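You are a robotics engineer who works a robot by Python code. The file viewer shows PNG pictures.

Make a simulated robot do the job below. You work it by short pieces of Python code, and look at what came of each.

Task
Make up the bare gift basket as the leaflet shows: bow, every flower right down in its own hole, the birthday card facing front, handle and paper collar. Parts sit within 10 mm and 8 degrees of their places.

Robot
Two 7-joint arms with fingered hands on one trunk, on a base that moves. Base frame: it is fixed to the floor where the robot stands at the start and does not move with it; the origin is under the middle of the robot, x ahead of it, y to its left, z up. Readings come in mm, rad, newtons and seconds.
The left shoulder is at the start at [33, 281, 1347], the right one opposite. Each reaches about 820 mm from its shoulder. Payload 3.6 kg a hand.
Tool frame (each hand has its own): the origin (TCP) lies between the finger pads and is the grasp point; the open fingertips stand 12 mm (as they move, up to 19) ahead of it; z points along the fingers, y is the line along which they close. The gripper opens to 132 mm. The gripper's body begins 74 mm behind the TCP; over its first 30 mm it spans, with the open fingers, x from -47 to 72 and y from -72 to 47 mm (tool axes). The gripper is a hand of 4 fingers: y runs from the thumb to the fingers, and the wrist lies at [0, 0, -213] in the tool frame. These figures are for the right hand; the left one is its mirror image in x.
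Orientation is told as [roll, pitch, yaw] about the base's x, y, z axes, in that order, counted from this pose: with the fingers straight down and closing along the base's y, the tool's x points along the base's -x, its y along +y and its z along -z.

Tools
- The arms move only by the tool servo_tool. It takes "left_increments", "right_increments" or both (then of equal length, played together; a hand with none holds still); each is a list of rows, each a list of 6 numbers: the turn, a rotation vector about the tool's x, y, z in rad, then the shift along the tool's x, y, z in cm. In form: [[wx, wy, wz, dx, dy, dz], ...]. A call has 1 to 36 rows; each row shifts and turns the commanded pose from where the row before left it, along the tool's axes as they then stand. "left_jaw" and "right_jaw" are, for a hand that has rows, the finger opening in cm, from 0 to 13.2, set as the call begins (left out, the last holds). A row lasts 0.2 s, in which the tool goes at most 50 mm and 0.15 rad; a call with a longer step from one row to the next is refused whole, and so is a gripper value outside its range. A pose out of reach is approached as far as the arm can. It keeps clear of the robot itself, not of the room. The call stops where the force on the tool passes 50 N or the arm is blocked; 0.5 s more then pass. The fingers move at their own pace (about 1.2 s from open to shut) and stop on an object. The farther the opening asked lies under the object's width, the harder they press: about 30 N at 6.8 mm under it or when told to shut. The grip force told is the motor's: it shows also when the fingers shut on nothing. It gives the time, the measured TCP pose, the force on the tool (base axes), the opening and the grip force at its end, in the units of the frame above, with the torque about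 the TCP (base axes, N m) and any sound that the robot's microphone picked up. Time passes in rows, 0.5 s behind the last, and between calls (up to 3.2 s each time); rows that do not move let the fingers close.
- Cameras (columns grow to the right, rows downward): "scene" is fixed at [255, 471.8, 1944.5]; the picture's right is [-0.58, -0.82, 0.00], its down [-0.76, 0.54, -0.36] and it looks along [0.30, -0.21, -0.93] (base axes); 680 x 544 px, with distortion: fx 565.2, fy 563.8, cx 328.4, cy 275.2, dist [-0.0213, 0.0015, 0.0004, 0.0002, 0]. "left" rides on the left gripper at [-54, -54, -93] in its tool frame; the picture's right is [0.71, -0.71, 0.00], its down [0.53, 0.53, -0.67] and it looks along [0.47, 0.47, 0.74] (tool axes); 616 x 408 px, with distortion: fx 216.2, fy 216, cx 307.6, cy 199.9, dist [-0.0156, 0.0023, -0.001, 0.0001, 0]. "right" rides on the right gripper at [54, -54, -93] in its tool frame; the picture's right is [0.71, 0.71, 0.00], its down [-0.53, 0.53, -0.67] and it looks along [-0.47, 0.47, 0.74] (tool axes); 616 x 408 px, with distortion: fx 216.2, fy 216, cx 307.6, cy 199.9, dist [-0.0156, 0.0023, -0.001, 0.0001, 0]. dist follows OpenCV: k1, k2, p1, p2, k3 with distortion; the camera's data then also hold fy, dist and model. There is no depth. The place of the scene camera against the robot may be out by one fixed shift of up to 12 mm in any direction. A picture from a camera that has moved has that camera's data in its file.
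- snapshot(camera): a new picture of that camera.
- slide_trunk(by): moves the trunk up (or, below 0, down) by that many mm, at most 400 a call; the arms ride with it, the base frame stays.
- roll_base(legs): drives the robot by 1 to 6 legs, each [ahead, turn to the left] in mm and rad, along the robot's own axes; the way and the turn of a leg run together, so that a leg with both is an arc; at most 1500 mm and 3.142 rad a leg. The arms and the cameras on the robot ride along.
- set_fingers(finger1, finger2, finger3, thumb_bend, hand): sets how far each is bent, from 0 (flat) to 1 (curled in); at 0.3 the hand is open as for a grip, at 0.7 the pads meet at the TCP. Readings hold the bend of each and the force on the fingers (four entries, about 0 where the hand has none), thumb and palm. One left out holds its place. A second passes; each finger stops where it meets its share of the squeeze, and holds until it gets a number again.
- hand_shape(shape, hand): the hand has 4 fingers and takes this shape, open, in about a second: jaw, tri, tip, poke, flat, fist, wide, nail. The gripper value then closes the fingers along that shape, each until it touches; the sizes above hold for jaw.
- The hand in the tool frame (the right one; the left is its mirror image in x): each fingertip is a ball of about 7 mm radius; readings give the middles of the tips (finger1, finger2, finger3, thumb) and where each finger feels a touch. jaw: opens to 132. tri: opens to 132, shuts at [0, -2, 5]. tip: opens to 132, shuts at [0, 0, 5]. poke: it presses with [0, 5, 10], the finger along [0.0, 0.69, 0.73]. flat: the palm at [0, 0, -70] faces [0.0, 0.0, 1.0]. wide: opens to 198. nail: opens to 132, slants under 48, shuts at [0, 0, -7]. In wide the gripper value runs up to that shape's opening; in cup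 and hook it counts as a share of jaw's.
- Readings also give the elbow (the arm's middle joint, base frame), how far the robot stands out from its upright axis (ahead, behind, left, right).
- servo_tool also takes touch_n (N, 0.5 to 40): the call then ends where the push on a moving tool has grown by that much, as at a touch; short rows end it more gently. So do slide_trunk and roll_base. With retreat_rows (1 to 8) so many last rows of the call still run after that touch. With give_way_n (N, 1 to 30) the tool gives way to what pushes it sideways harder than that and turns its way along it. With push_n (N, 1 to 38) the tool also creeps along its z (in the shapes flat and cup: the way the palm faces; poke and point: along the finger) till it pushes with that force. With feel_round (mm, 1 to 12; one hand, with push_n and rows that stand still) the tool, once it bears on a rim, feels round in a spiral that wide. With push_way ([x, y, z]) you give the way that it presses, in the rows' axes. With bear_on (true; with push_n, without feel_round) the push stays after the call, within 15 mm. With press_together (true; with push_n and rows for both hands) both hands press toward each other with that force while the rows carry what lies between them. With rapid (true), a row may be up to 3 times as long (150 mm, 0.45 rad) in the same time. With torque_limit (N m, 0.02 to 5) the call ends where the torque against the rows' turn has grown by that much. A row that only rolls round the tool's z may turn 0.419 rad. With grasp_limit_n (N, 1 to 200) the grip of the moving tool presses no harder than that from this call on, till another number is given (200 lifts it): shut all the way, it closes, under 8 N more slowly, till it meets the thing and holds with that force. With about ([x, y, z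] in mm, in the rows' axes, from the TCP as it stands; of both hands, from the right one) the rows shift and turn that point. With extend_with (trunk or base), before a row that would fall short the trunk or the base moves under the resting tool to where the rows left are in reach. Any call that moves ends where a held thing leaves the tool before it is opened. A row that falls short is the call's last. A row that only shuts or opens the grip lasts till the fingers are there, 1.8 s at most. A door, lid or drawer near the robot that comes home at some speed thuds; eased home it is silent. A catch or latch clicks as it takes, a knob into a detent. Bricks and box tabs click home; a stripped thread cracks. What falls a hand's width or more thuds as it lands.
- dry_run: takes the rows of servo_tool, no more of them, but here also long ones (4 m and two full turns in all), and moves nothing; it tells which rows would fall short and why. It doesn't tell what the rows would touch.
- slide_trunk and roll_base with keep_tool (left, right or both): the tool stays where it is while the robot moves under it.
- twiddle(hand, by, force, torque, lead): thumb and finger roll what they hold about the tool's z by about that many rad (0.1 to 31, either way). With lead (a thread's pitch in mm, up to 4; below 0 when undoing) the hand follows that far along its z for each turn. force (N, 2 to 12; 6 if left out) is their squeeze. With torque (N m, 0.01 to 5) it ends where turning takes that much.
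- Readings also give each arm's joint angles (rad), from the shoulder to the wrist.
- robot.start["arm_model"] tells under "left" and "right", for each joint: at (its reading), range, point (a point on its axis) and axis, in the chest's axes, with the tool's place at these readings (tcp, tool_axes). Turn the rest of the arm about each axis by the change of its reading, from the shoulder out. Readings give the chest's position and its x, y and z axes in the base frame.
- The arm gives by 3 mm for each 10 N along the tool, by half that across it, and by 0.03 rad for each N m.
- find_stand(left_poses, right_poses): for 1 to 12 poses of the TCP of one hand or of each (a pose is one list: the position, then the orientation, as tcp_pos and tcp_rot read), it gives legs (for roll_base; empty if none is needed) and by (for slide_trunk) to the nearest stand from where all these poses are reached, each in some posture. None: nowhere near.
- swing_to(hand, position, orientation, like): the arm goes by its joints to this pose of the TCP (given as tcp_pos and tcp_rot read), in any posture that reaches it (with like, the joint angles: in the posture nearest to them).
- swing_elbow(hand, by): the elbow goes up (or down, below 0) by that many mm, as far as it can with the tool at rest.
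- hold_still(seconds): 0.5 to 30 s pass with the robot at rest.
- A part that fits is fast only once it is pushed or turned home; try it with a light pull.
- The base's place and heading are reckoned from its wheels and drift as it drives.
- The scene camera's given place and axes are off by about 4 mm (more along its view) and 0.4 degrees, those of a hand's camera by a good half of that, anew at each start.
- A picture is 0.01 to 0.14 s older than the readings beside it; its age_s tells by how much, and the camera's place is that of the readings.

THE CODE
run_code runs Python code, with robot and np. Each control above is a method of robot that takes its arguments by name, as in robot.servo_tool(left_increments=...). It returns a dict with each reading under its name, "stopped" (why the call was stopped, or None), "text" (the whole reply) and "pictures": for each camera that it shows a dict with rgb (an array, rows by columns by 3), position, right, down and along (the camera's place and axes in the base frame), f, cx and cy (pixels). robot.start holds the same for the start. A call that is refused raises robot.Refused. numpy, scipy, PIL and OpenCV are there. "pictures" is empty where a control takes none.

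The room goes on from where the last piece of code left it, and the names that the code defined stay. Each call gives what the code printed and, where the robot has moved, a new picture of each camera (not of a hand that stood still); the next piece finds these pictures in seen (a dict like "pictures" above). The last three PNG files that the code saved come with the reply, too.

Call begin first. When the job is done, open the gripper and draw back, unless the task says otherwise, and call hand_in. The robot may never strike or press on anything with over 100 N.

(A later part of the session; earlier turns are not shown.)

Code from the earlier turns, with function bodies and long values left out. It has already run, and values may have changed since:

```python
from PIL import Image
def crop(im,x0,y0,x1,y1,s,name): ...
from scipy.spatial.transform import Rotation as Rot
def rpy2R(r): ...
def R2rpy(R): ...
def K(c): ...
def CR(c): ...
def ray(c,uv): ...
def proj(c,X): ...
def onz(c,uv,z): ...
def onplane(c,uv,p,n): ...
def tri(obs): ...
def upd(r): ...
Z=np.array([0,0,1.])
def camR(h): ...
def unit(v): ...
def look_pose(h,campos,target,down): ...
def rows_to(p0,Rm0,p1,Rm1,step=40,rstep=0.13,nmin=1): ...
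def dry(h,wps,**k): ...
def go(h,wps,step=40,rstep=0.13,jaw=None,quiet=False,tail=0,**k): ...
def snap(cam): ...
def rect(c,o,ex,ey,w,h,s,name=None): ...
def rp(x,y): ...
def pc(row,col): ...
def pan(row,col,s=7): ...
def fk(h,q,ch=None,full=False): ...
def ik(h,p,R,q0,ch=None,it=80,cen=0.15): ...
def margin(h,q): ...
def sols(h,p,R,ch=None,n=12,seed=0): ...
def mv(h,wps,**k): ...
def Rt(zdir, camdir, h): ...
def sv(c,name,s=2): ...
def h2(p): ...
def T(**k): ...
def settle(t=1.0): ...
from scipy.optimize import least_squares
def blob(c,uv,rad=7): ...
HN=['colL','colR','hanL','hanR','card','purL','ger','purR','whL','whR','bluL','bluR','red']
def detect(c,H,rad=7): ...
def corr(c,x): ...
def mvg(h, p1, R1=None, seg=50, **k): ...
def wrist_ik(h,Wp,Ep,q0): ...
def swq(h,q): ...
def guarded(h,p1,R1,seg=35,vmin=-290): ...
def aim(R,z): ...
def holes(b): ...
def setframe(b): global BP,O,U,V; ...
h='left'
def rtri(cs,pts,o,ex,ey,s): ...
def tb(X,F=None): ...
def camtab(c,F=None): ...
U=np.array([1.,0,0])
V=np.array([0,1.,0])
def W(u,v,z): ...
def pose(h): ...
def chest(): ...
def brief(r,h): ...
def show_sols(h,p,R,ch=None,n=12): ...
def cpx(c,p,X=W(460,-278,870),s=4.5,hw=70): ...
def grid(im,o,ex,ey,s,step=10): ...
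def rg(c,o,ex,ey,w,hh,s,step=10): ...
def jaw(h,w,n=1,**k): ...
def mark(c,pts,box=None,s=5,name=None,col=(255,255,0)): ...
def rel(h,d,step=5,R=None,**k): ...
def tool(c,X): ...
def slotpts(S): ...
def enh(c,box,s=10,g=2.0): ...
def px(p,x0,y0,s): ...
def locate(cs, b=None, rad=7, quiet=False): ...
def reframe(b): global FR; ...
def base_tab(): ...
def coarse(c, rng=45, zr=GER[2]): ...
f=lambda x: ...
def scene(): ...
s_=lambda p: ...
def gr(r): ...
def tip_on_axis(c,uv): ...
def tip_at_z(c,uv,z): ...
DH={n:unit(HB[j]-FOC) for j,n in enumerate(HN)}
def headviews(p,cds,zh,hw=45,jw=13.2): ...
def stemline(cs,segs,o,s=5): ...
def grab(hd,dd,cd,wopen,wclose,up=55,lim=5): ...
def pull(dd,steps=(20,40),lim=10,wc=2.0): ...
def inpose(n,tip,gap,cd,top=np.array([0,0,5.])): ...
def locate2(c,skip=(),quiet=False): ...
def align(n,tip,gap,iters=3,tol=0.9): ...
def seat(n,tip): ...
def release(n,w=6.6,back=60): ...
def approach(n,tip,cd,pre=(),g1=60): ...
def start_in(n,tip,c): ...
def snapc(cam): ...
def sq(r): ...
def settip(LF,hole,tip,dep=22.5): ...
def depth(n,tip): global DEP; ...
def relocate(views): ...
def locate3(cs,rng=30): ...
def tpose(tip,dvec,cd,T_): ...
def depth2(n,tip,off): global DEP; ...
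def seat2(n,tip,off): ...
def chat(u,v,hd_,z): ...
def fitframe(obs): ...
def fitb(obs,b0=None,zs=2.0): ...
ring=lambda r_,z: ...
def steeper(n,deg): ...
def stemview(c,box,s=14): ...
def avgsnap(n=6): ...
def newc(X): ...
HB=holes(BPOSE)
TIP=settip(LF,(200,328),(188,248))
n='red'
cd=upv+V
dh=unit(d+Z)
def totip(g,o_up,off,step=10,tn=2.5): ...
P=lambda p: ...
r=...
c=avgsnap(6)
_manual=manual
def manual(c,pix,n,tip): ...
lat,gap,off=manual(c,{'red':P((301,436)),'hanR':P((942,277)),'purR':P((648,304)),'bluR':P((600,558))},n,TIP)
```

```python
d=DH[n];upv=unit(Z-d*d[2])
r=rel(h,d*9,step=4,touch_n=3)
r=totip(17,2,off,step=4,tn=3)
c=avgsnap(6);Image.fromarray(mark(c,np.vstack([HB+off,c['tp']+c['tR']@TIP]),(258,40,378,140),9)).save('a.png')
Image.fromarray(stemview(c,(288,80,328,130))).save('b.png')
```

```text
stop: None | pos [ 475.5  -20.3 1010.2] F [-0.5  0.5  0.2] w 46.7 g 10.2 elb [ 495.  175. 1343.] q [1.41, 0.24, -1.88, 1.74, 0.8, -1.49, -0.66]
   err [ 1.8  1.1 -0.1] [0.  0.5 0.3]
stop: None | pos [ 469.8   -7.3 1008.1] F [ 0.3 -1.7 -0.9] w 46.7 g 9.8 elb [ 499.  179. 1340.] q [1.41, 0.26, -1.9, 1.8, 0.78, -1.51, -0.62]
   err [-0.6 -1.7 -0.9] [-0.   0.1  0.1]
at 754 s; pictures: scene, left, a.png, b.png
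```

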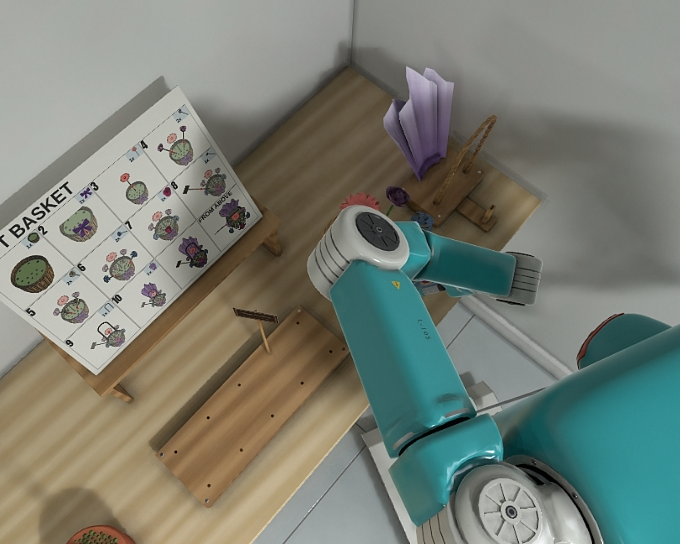

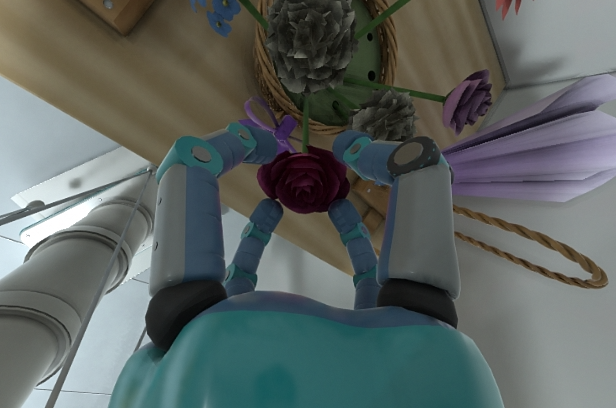

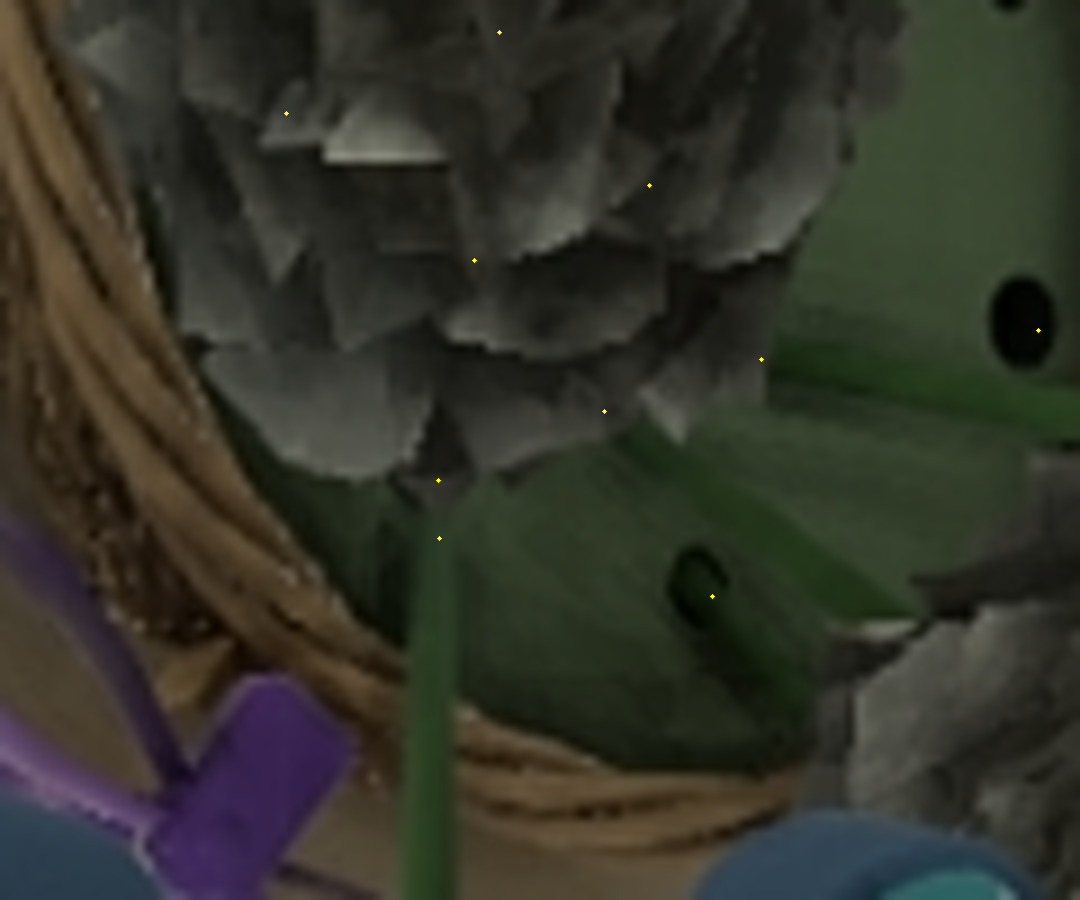

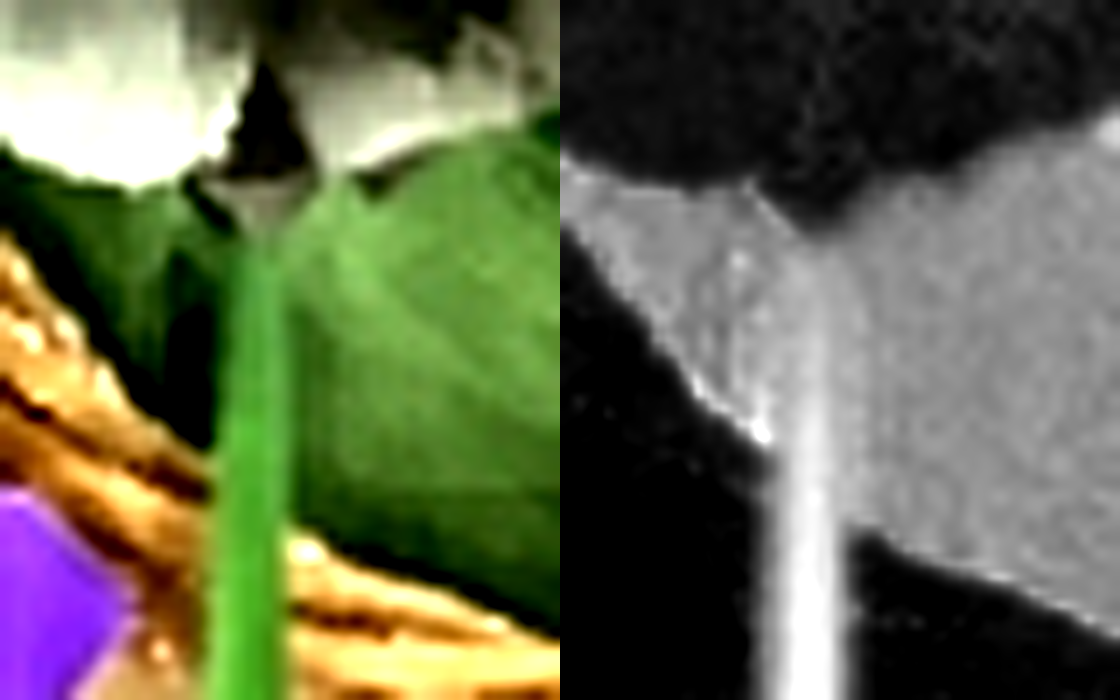

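```python
TIP=tip_at_z(c,P((437,535)),157);print(TIP)
lat,gap,off=manual(c,{'hanR':P((1023,322)),'bluR':P((698,587))},n,TIP)
r=rel(h,lat-d*(gap-5),step=3,touch_n=2.5,tail=1)
c=avgsnap(6);Image.fromarray(mark(c,np.vstack([HB+off,c['tp']+c['tR']@TIP]),(258,40,378,140),9)).save('a.png')
Image.fromarray(stemview(c,(288,80,328,130))).save('b.png')
```

```text
[ -1.9   0.2 157. ]
off [ 1.1  2.  -0.4] res 0.3 lateral [0.7 3.9 0.6] gap 13.7
stop: None | pos [ 475.8   -2.7 1002.9] F [-0.3  0.4 -0.7] w 46.7 g 10.2 elb [ 500.  186. 1339.] q [1.4, 0.28, -1.91, 1.79, 0.77, -1.49, -0.63]
   err [0.  0.8 1.2] [ 0.   0.1 -0.1]
at 755 s; pictures: scene, left, a.png, b.png
```

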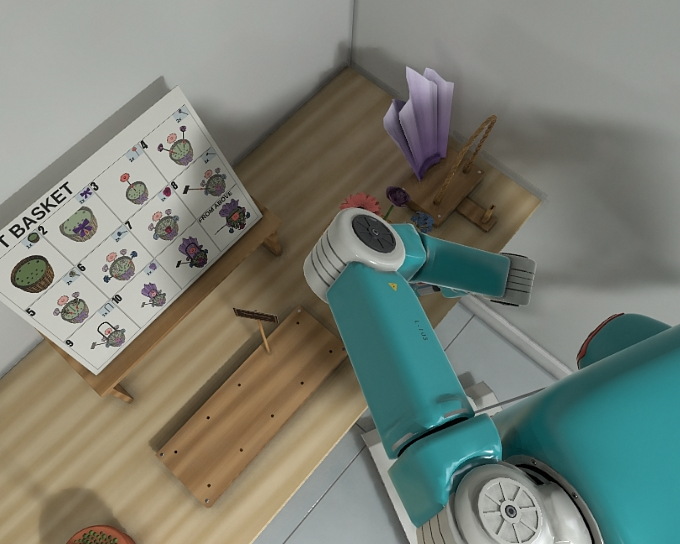

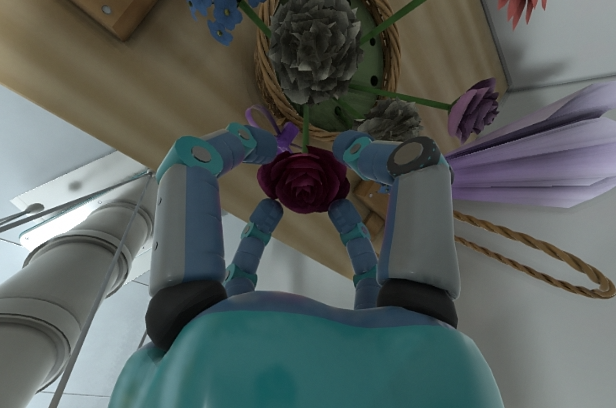

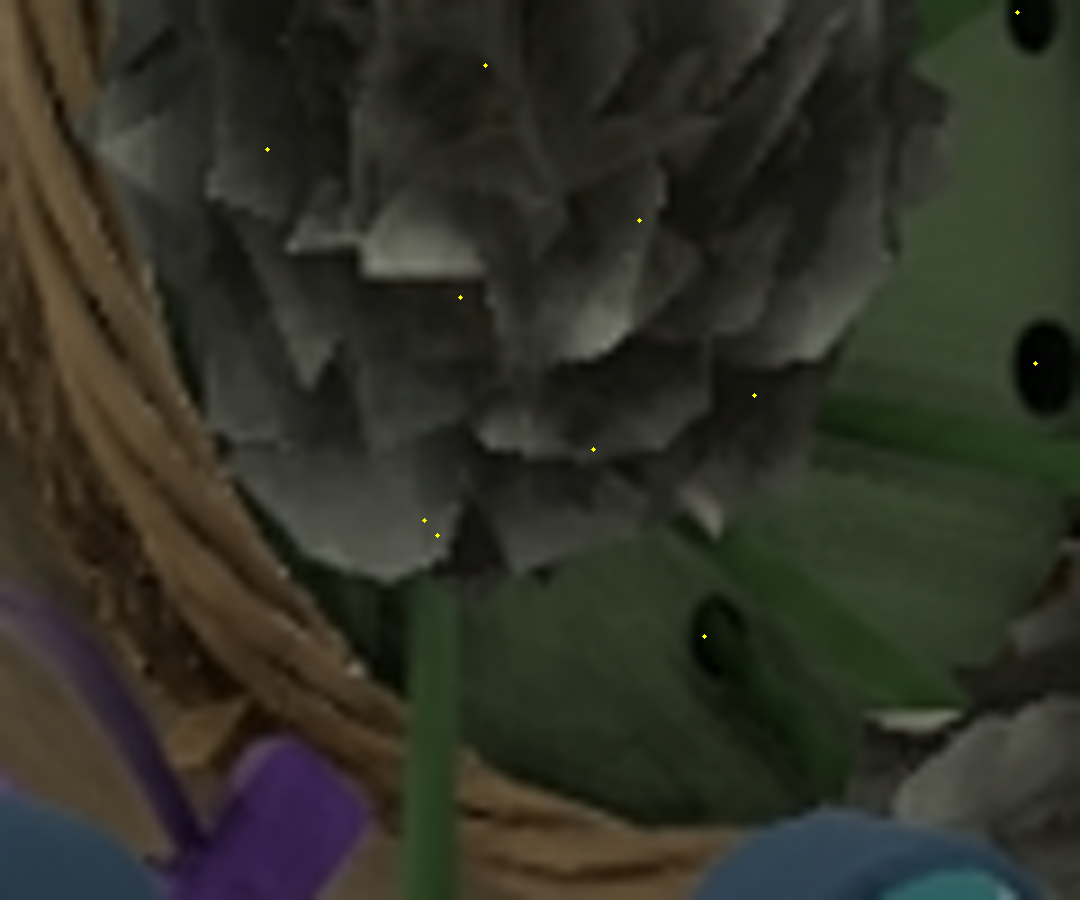

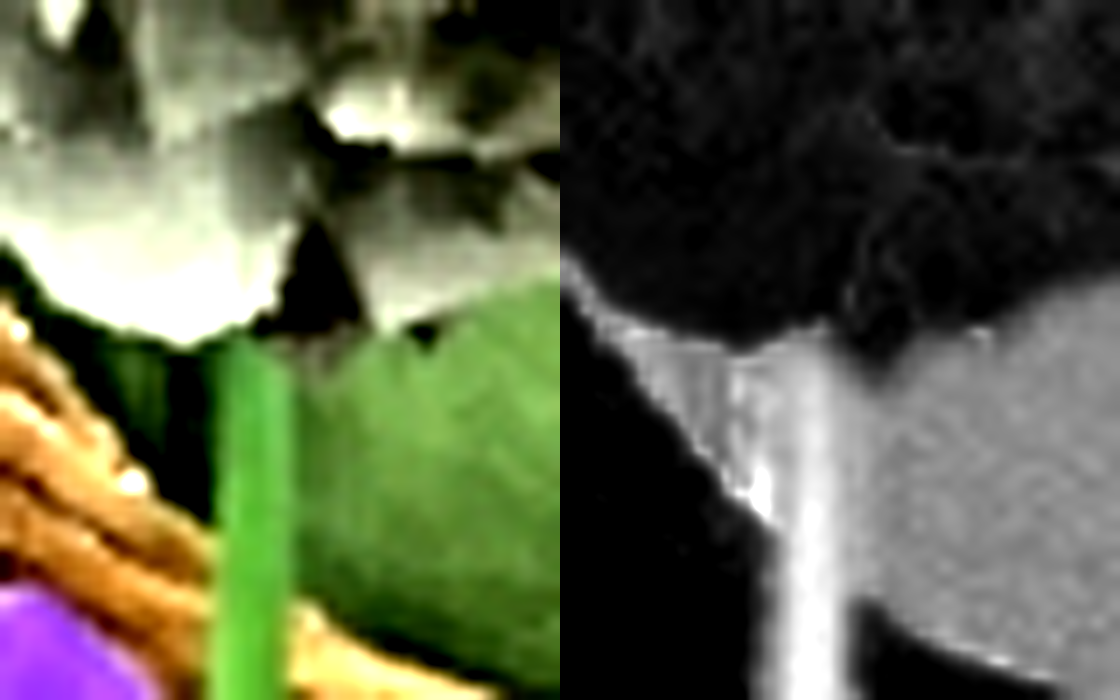

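```python
lat,gap,off=manual(c,{'hanR':P((1046,367)),'bluR':P((717,638)),'colR':P((1032,16))},n,TIP)
if np.linalg.norm(lat)>1.2: r=rel(h,lat,step=2,touch_n=2.5)
r=rel(h,-d*(gap+14),step=2,touch_n=2.5);depth2(n,TIP,off);gr(r)
```

```text
off [2.1 0.4 0. ] res 0.6 lateral [-0.1 -0.5 -0.1] gap 5.7
stop: None | pos [487.6  -2.8 987.1] F [0.1 0.4 0.4] w 46.7 g 10.2 elb [ 496.  188. 1329.] q [1.37, 0.27, -1.93, 1.73, 0.74, -1.44, -0.65]
   err [-0.  -0.1 -0.1] [-0.  -0.2  0.1]
  depth 15.4 lat [1.1 1.8 0.8]
 w 46.7 tips [[-30.5, 0.5, 4.2], [0.4, 29.5, 5.1], [30.3, 0.0, 5.7], [-0.6, -29.3, 5.0]] 
 F [9.6, 8.3, 9.4, 0.1, 9.0, 0.1] touch [[-26.0, -0.8, 4.0], [1.3, 26.2, 5.1], [25.7, 1.5, 4.2], [-0.4, -25.0, 4.9]]
at 757 s; pictures: scene, left
```

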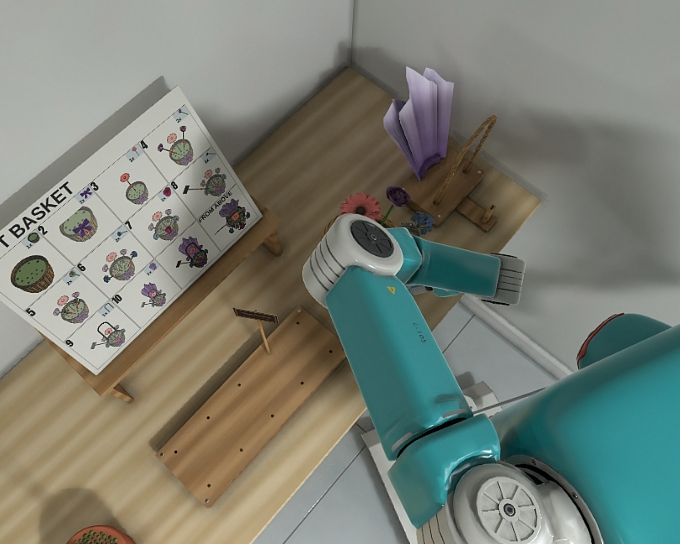

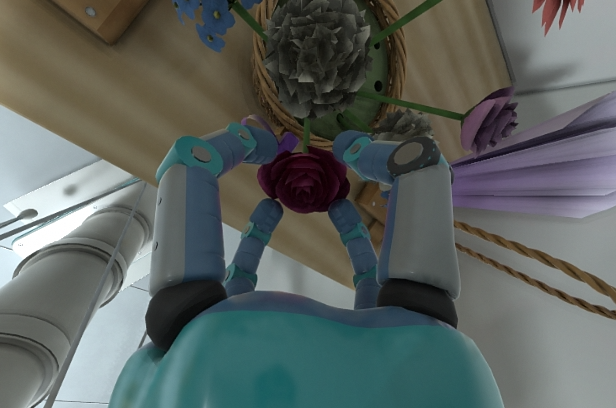

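```python
def relean(n,TIP,off,deg):
    d0=DH[n].copy();steeper(n,deg);d1=DH[n];p,R=pose(h);t=p+R@TIP;dep=-((t-HB[HN.index(n)]-off)@d0);m=t+d0*dep
    ax=np.cross(d0,d1);Q=Rot.from_rotvec(unit(ax)*np.arcsin(np.linalg.norm(ax))).as_matrix()
    return mv(h,[(m+Q@(p-m),Q@R)],step=2,touch_n=2.5)
r=relean(n,TIP,off,0.8);d=DH[n];depth2(n,TIP,off)
r=rel(h,-d*26,step=2,touch_n=3.5);depth2(n,TIP,off);gr(r)
```

```text
stop: None | pos [484.9  -3.  983.2] F [ 0.9 -0.5  0.9] w 46.7 g 10.3 elb [ 498.  181. 1326.] q [1.36, 0.25, -1.95, 1.73, 0.72, -1.47, -0.63]
   err [ 0.6 -0.2 -1.3] [ 0.1  0.3 -0. ]
  depth 16.9 lat [0.1 1.9 0.1]
stop: None | pos [500.1  -3.9 964.7] F [-1.4 -0.8  1.7] w 48.1 g 9.8 elb [ 494.  183. 1316.] q [1.33, 0.25, -1.97, 1.65, 0.7, -1.41, -0.66]
   err [-1.1 -0.9  1.8] [0. 0. 0.]
  depth 40.8 lat [0.4 0.9 0.3]
 w 48.1 tips [[-30.5, 0.5, 4.2], [0.4, 29.5, 5.1], [30.3, 0.0, 5.7], [-0.6, -29.3, 5.0]] 
 F [9.4, 8.8, 9.1, 0.0, 10.0, 0.0] touch [[-26.7, -1.5, 4.2], [0.9, 26.2, 5.2], [25.5, 1.0, 4.1], [-1.6, -24.6, 4.8]]
at 762 s; pictures: scene, left
```

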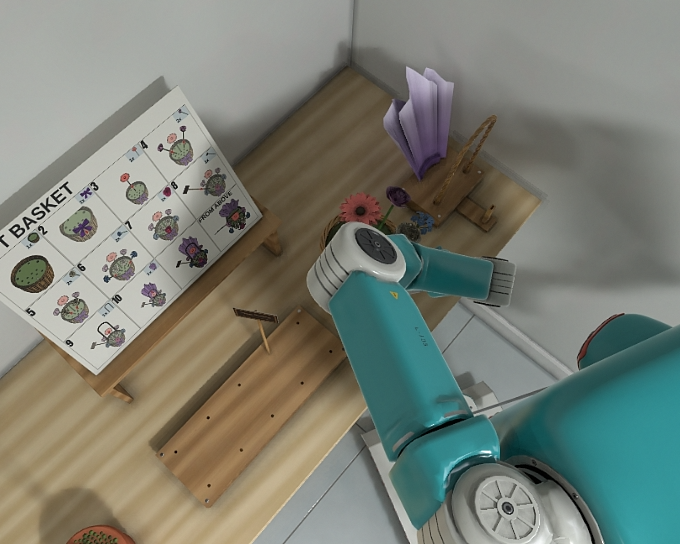

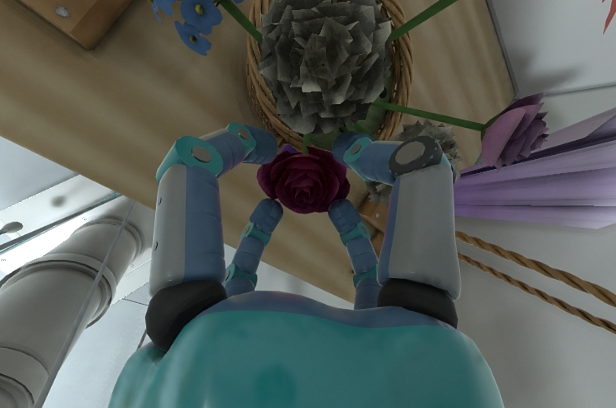

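```python
r=rel(h,-d*5,step=1.0,touch_n=3.5);depth2(n,TIP,off);gr(r)
r=robot.hold_still(0.6);upd(r);brief(r,h)
```

```text
stop: stopped in row 4 (left hand): the force on the tool changed by as much as was asked; the commanded pose now lies on the row's line, as far along as the tool got | pos [500.2  -4.1 964.2] F [-1.9  0.9  2.8] w 47.7 g 9.4 elb [ 491.  186. 1315.] q [1.33, 0.25, -1.97, 1.64, 0.7, -1.41, -0.66]
   err [-3.  -0.2  3.4] [0. 0. 0.]
  depth 41.3 lat [0.2 0.7 0.2]
 w 47.7 tips [[-30.5, 0.5, 4.2], [0.4, 29.5, 5.1], [30.2, -0.1, 4.3], [-0.6, -29.3, 5.0]] 
 F [9.4, 8.5, 9.3, 0.0, 9.4, 0.0] touch [[-26.8, -0.6, 3.1], [1.6, 26.0, 4.8], [26.1, 0.8, 4.0], [-0.7, -25.6, 5.5]]
Traceback (most recent call last):
  File "code125", line 2, in <module>
    r=robot.hold_still(0.6);upd(r);brief(r,h)
TypeError: Robot.__getattr__.<locals>.call() takes 0 positional arguments but 1 was given
at 763 s; pictures: scene
```

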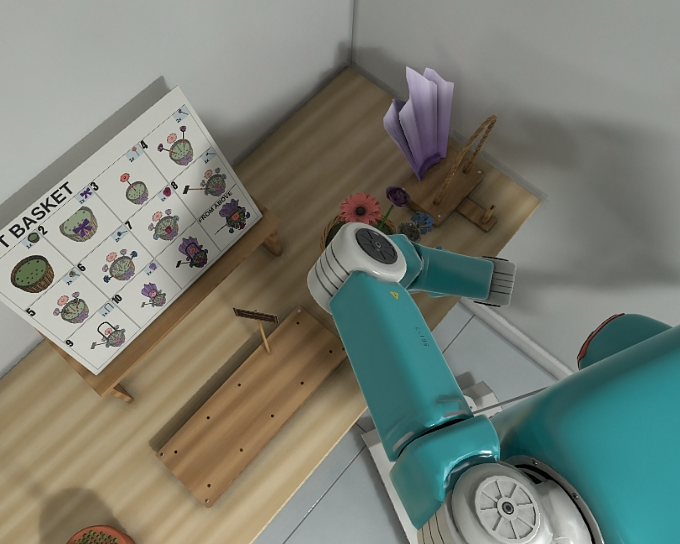

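```python
release('red',w=6.2,back=70)
r=rel(h,d*40,step=15,tail=1,jaw=10)
c=avgsnap(3);sv(c,'a.png')
```

```text
stop: None | pos [500.3  -3.8 964.6] F [-0.  -1.   0.5] w 62.4 g 0.1 elb [ 495.  186. 1312.] q [1.33, 0.24, -1.97, 1.64, 0.69, -1.42, -0.65]
stop: None | pos [ 455.7   -3.7 1018.9] F [ 0.3 -0.1 -0.3] w 62.4 g 0.0 elb [ 496.  176. 1341.] q [1.41, 0.24, -1.89, 1.85, 0.77, -1.59, -0.58]
   err [-0.9  0.2 -0.4] [-0.1  0.1  0.1]
stop: None | pos [ 431.4   -4.1 1050.1] F [-0.5  0.3  0.2] w 97.8 g 0.0 elb [ 494.  167. 1354.] q [1.45, 0.23, -1.83, 1.94, 0.83, -1.69, -0.54]
   err [ 0.8 -0.4 -0. ] [0. 0. 0.]
at 768 s; pictures: scene, left, a.png
```

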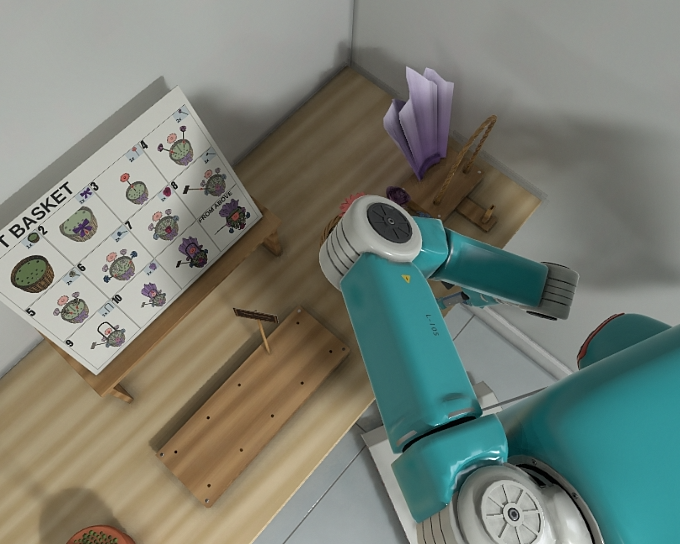

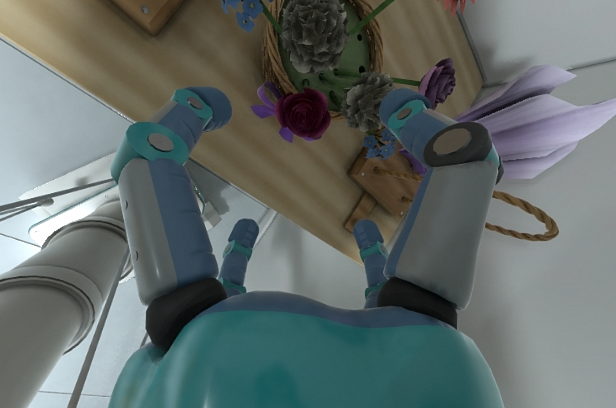

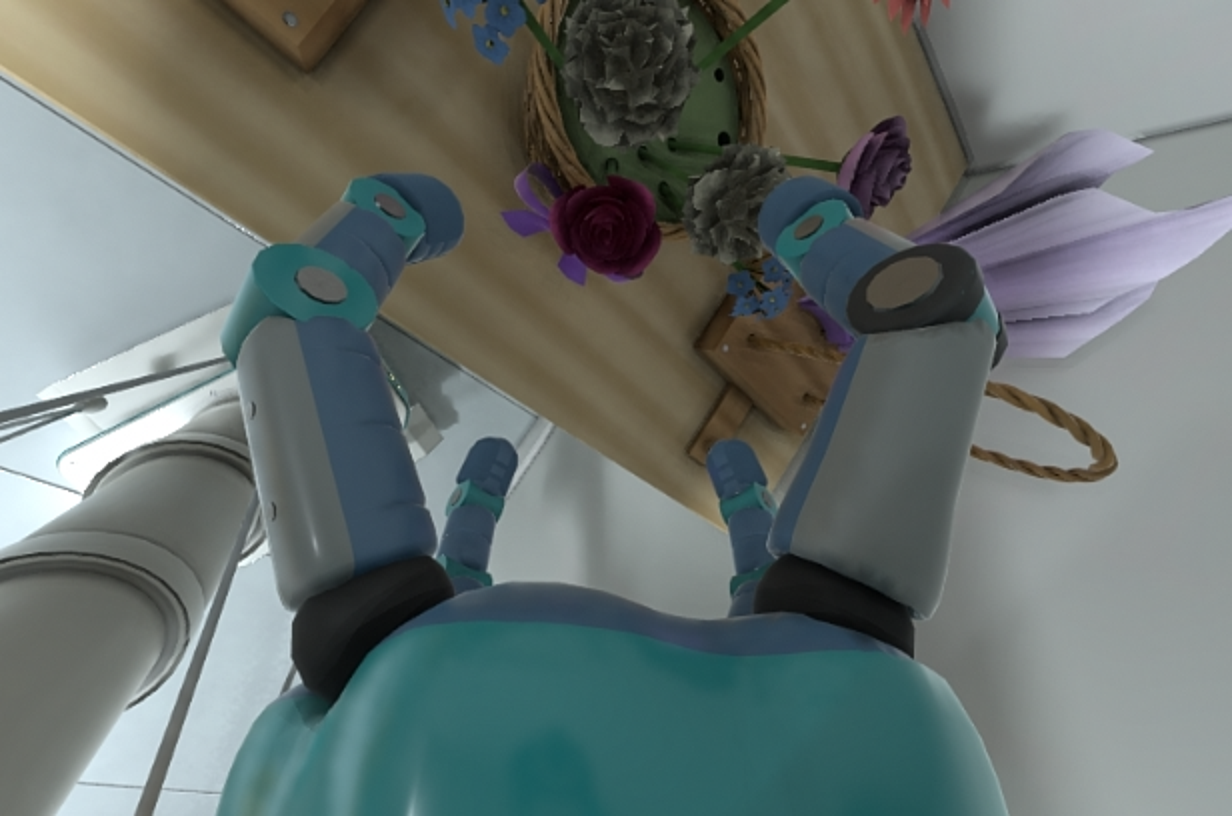

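```python
r=mv(h,[(W(440,60,1085),Rt(-dh,unit(Z-dh*dh[2])+V,h)),(W(490,150,1105),Rt(-Z,V,h)),(W(560,230,1110),Rt(-Z,-U,h))],step=35,tail=1,jaw=13.2);settle(0.7);k1=avgsnap(3)
r=mv(h,[(W(640,230,1110),Rt(-Z,-V,h))],step=35,tail=1);settle(0.7);k2=avgsnap(3)
sv(k1,'a.png');sv(k2,'b.png')
```

```text
stop: None | pos [ 561.7  230.6 1110.4] F [-0.  -0.2 -0.6] w 130.7 g 0.0 elb [ 495.  492. 1425.] q [1.22, 1.35, -1.46, 2.08, 1.5, -1.23, 0.64]
   err [1.7 0.6 0.4] [ 0.1  0.5 -0.3]
stop: None | pos [ 639.2  229.7 1110.3] F [ 0.7 -0.4  0.2] w 130.7 g 0.2 elb [ 509.  476. 1415.] q [1.22, 1.26, -1.43, 1.76, 1.57, -1.25, 1.97]
   err [-0.8 -0.3  0.3] [0.1 0.  0.3]
at 777 s; pictures: scene, left, a.png, b.png
```

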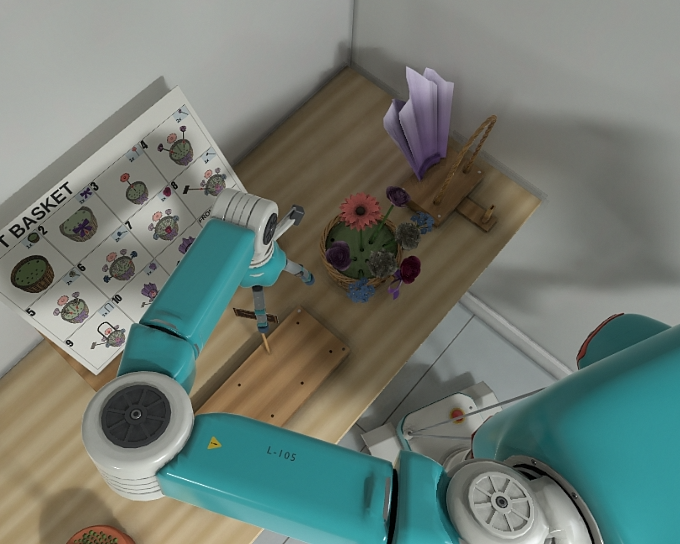

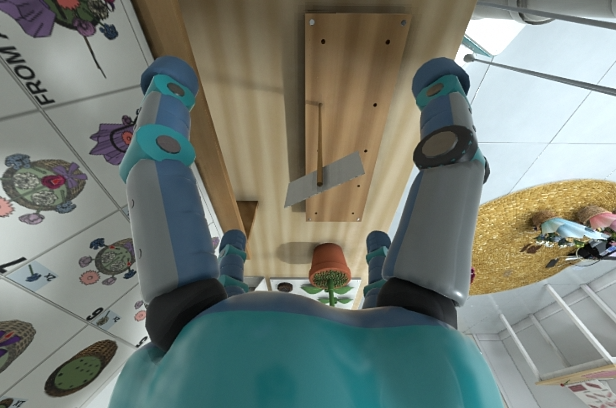

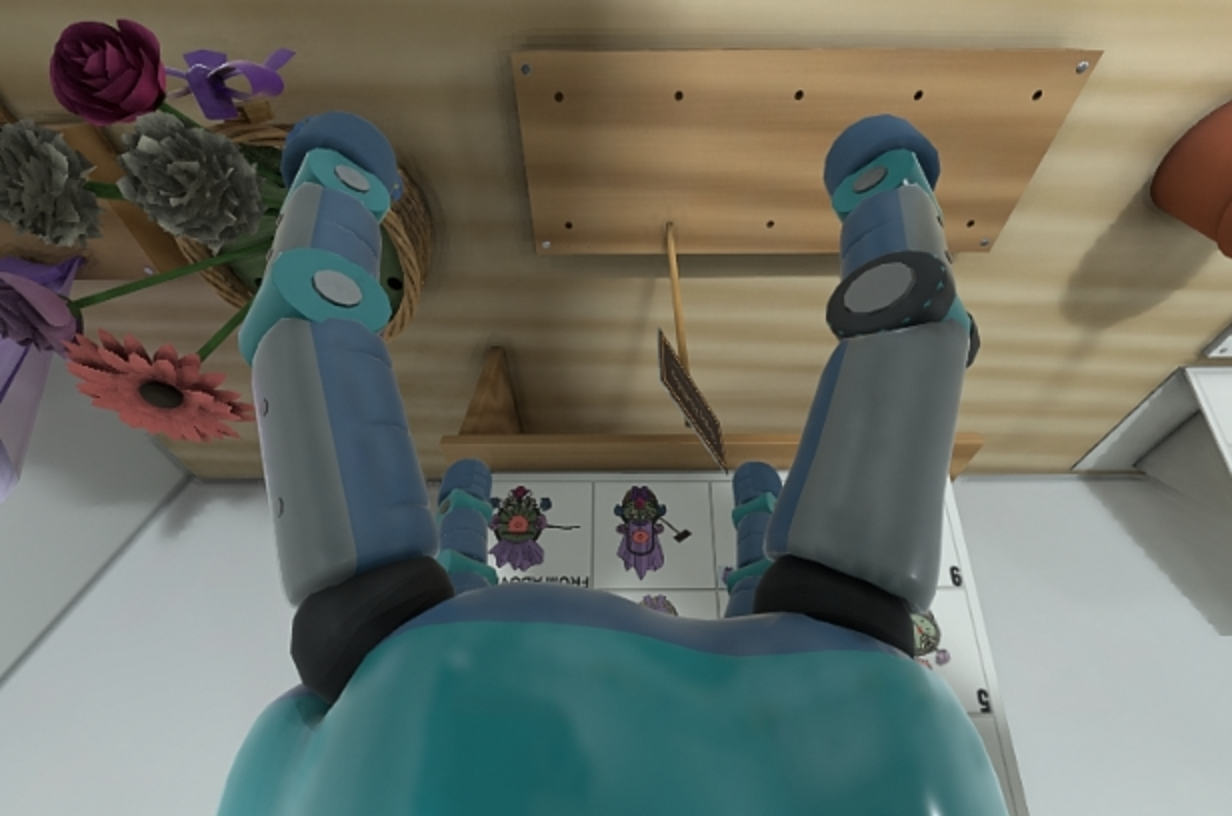

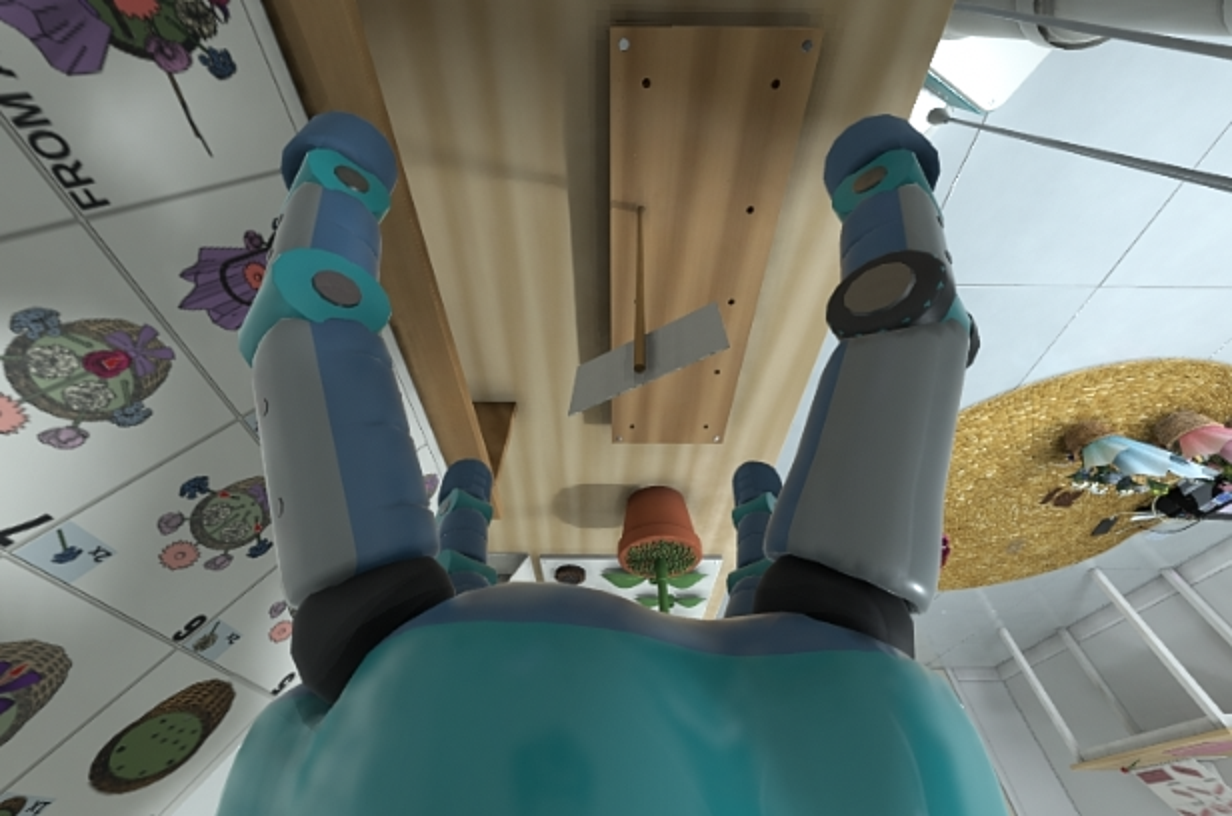

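```python
Image.fromarray(np.hstack([enh(k1,(315,155,375,245),10,1.3),enh(k2,(275,135,375,225),10,1.3)])).save('a.png')
Image.fromarray(np.vstack([enh(k2,(0,0,130,110),7,1.2),enh(k1,(235,235,365,300),7,1.2)])).save('b.png')
```

```text
at 777 s; pictures: a.png, b.png
```

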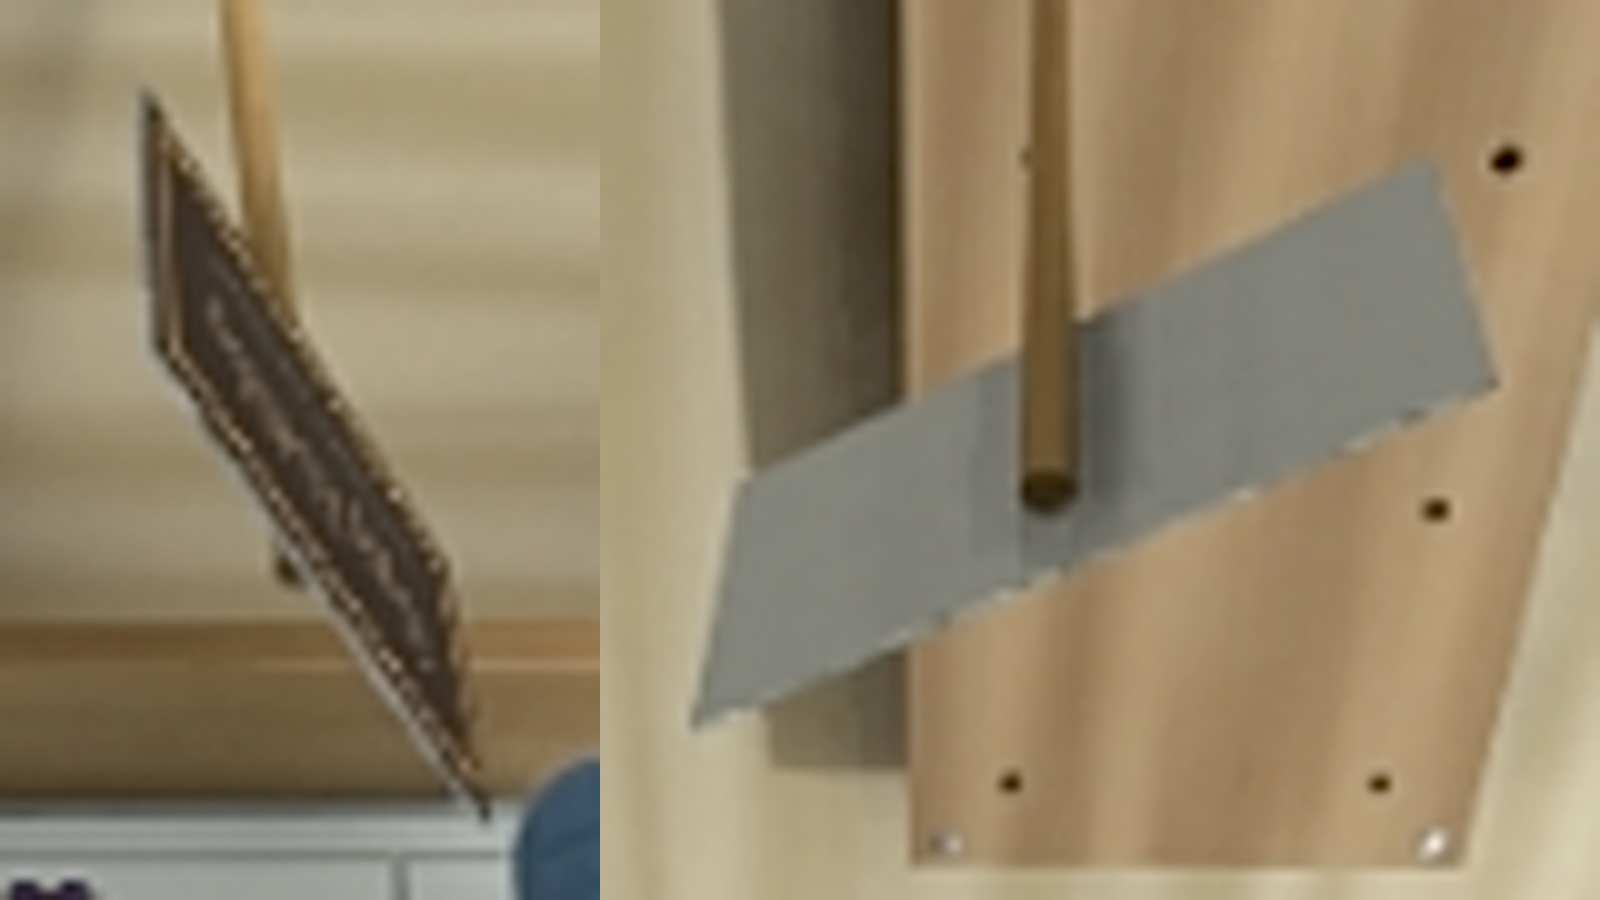

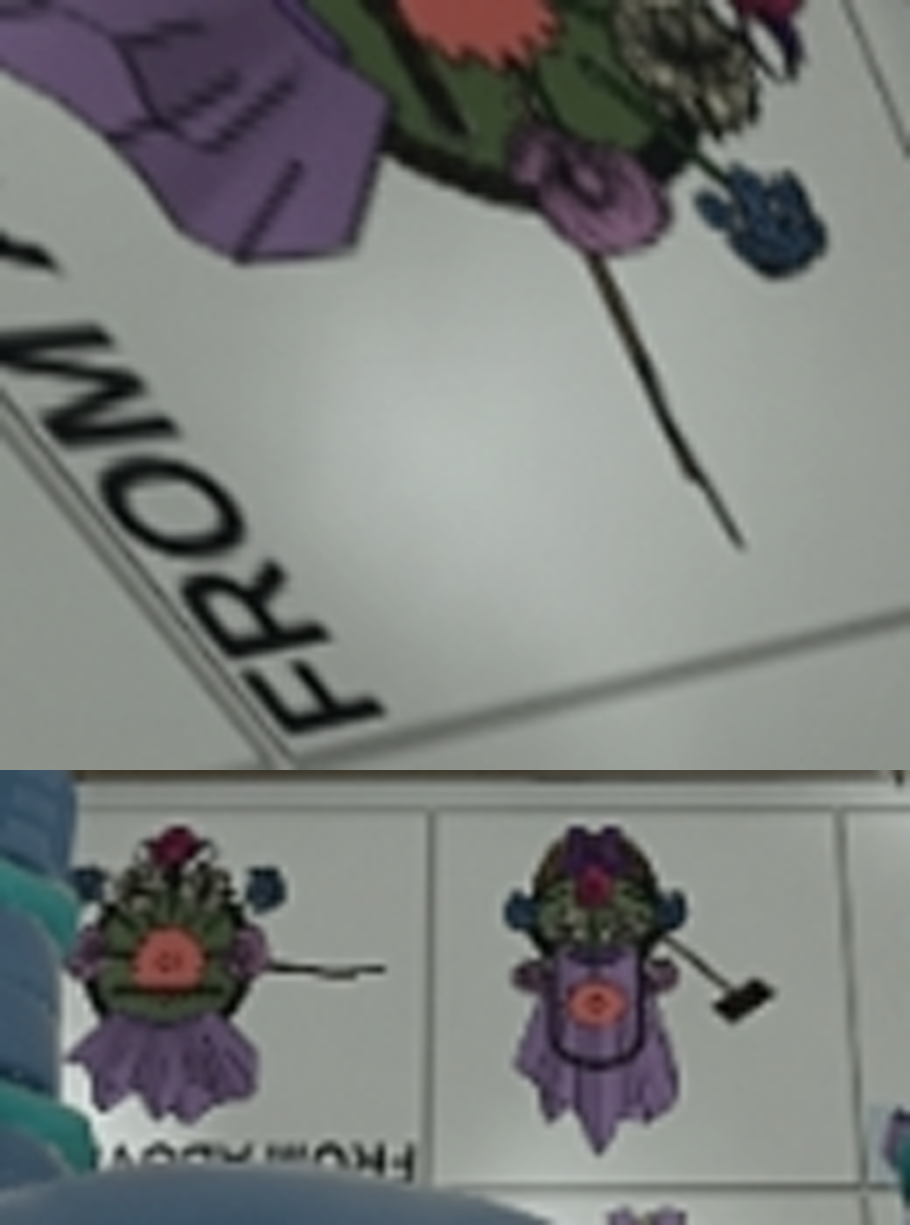

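```python
A=dict(BR=(143,88),TR=(158,358),BL=(446,555),TL=(487,820),S=(290,570));B=dict(BR=(830,155),TR=(897,388),BL=(140,483),TL=(94,730),S=(449,490))
CC={}
for k in A:
    CC[k],res=tri([(k1,px(A[k],315,155,10)),(k2,px(B[k],275,135,10))]);print(k,CC[k],res)
print(onz(k1,h2((669,225)),832.5),onz(k2,h2((640,208)),832.5))
print(onz(k1,h2((569,225)),832.5),onz(k2,h2((646,83)),832.5),onz(k1,h2((679,96)),832.5),onz(k2,h2((750,210)),832.5))
cr=unit(CC['TR']+CC['BR']-CC['TL']-CC['BL']);cc=np.mean([CC[k] for k in ('BR','TR','BL','TL')],0);print(cr,cc,np.degrees(np.arctan2(cr[1],cr[0])))
```

```text
BR [ 593.5  249.5 1031.7] [0. 0.]
TR [ 595.1  248.  1069.6] [0.1 0.1]
BL [ 656.9  287.7 1029.4] [0.4 0.4]
TL [ 658.2  285.7 1066.9] [0.9 0.9]
S [ 627.7  263.4 1061.4] [0.7 0.7]
[617.3 274.7 832.5] [617.9 274.3 832.5]
[616.5 190.1 832.5] [617.2 189.9 832.5] [526.8 275.4 832.5] [526.6 275.3 832.5]
[-0.9 -0.5  0. ] [ 625.9  267.7 1049.4] -149.02918499698276
at 777 s; pictures: none, as the robot has not moved
```

```python
foot=W(617.6,274.5,832.5);dd=unit(CC['S']-foot);hd=CC['S']-dd*13
RG=Rt(-dd,cr,h)
r=mv(h,[(W(630,262,1110),RG)],step=25,jaw=6.0,tail=1,quiet=True)
r=mv(h,[(hd+dd*42,RG)],step=8,tail=2);c=avgsnap(3)
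Image.fromarray(mark(c,[CC[k] for k in CC]+[foot,hd],(248,40,368,240),6)).save('a.png')
```

```text
stop: None | pos [ 630.2  262.3 1089.5] F [-0.2  0.2  0. ] w 60.3 g 0.0 elb [ 502.  485. 1411.] q [1.18, 1.3, -1.46, 1.75, 1.57, -1.25, 0.89]
   err [ 1.2  0.3 -0.9] [-0.4 -0.  -0.1]
at 780 s; pictures: scene, left, a.png
```

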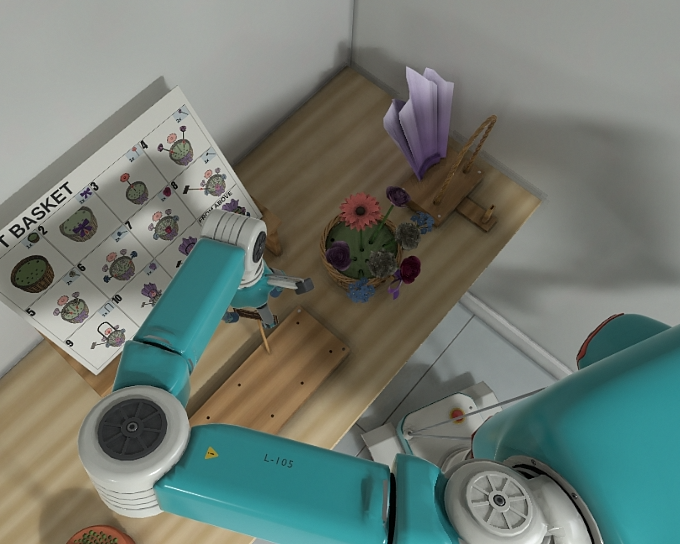

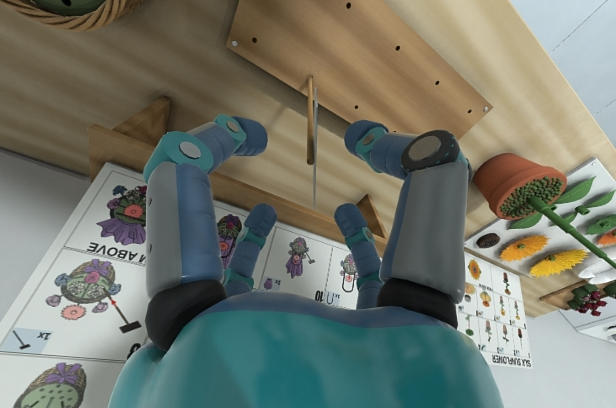

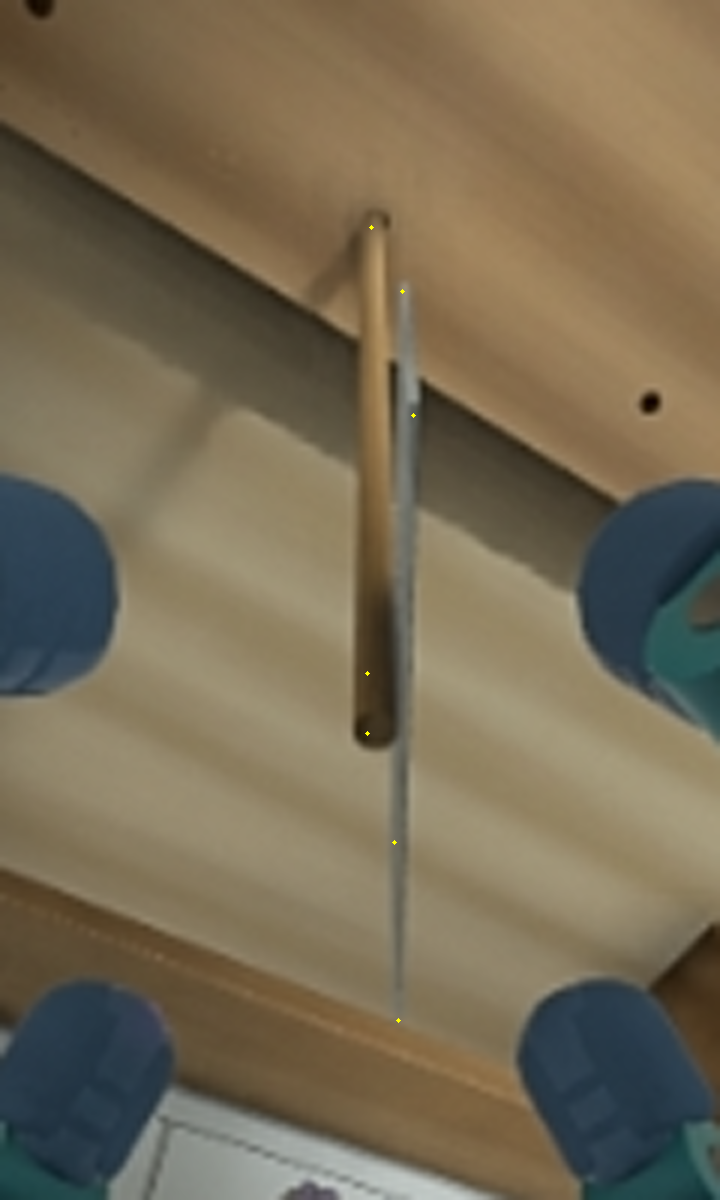

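```python
st=tip_at_z(c,px((374,730),248,40,6),tool(c,CC['S'])[2]);ft=tool(c,onz(c,px((375,222),248,40,6),832.5));print(st,ft)
sh=c['tR']@np.array([st[0],st[1],0])
r=rel(h,sh,step=3,quiet=True)
r=rel(h,-dd*(st[2]+13-5),step=5,touch_n=2.5,tail=1)
c=snapc(h)
r=jaw(h,0.0,10,grasp_limit_n=5);brief(r,h);gr(r)
c2_=avgsnap(2)
Image.fromarray(np.hstack([enh(k,(248,60,368,280),5,1.2) for k in (c,c2_)])).save('a.png')
```

```text
[-0.1 -2.7 28.2] [  1.4  -3.7 257.7]
stop: None | pos [ 626.9  263.8 1053.8] F [-0.2 -0.1  0.2] w 60.3 g 0.1 elb [ 503.  478. 1389.] q [1.12, 1.26, -1.48, 1.73, 1.52, -1.19, 0.9]
   err [ 1.8 -1.  -0.3] [0. 0. 0.]
stop: None | pos [ 626.   264.3 1052.9] F [-0.9  1.1  0. ] w 7.0 g 3.5 elb [ 503.  478. 1389.] q [1.12, 1.26, -1.48, 1.73, 1.52, -1.19, 0.9]
 w 7.0 tips [[-8.5, -0.5, 5.8], [-0.4, 9.9, 5.8], [6.4, 0.7, 5.1], [-0.1, -10.8, 3.3]] 
 F [2.6, 3.4, 3.6, 0.0, 2.3, 0.1] touch [[-3.9, 1.9, 4.9], [-1.0, 5.7, 4.7], [3.4, 2.3, 4.8], [-3.0, -7.4, 5.8]]
at 787 s; pictures: scene, left, a.png
```

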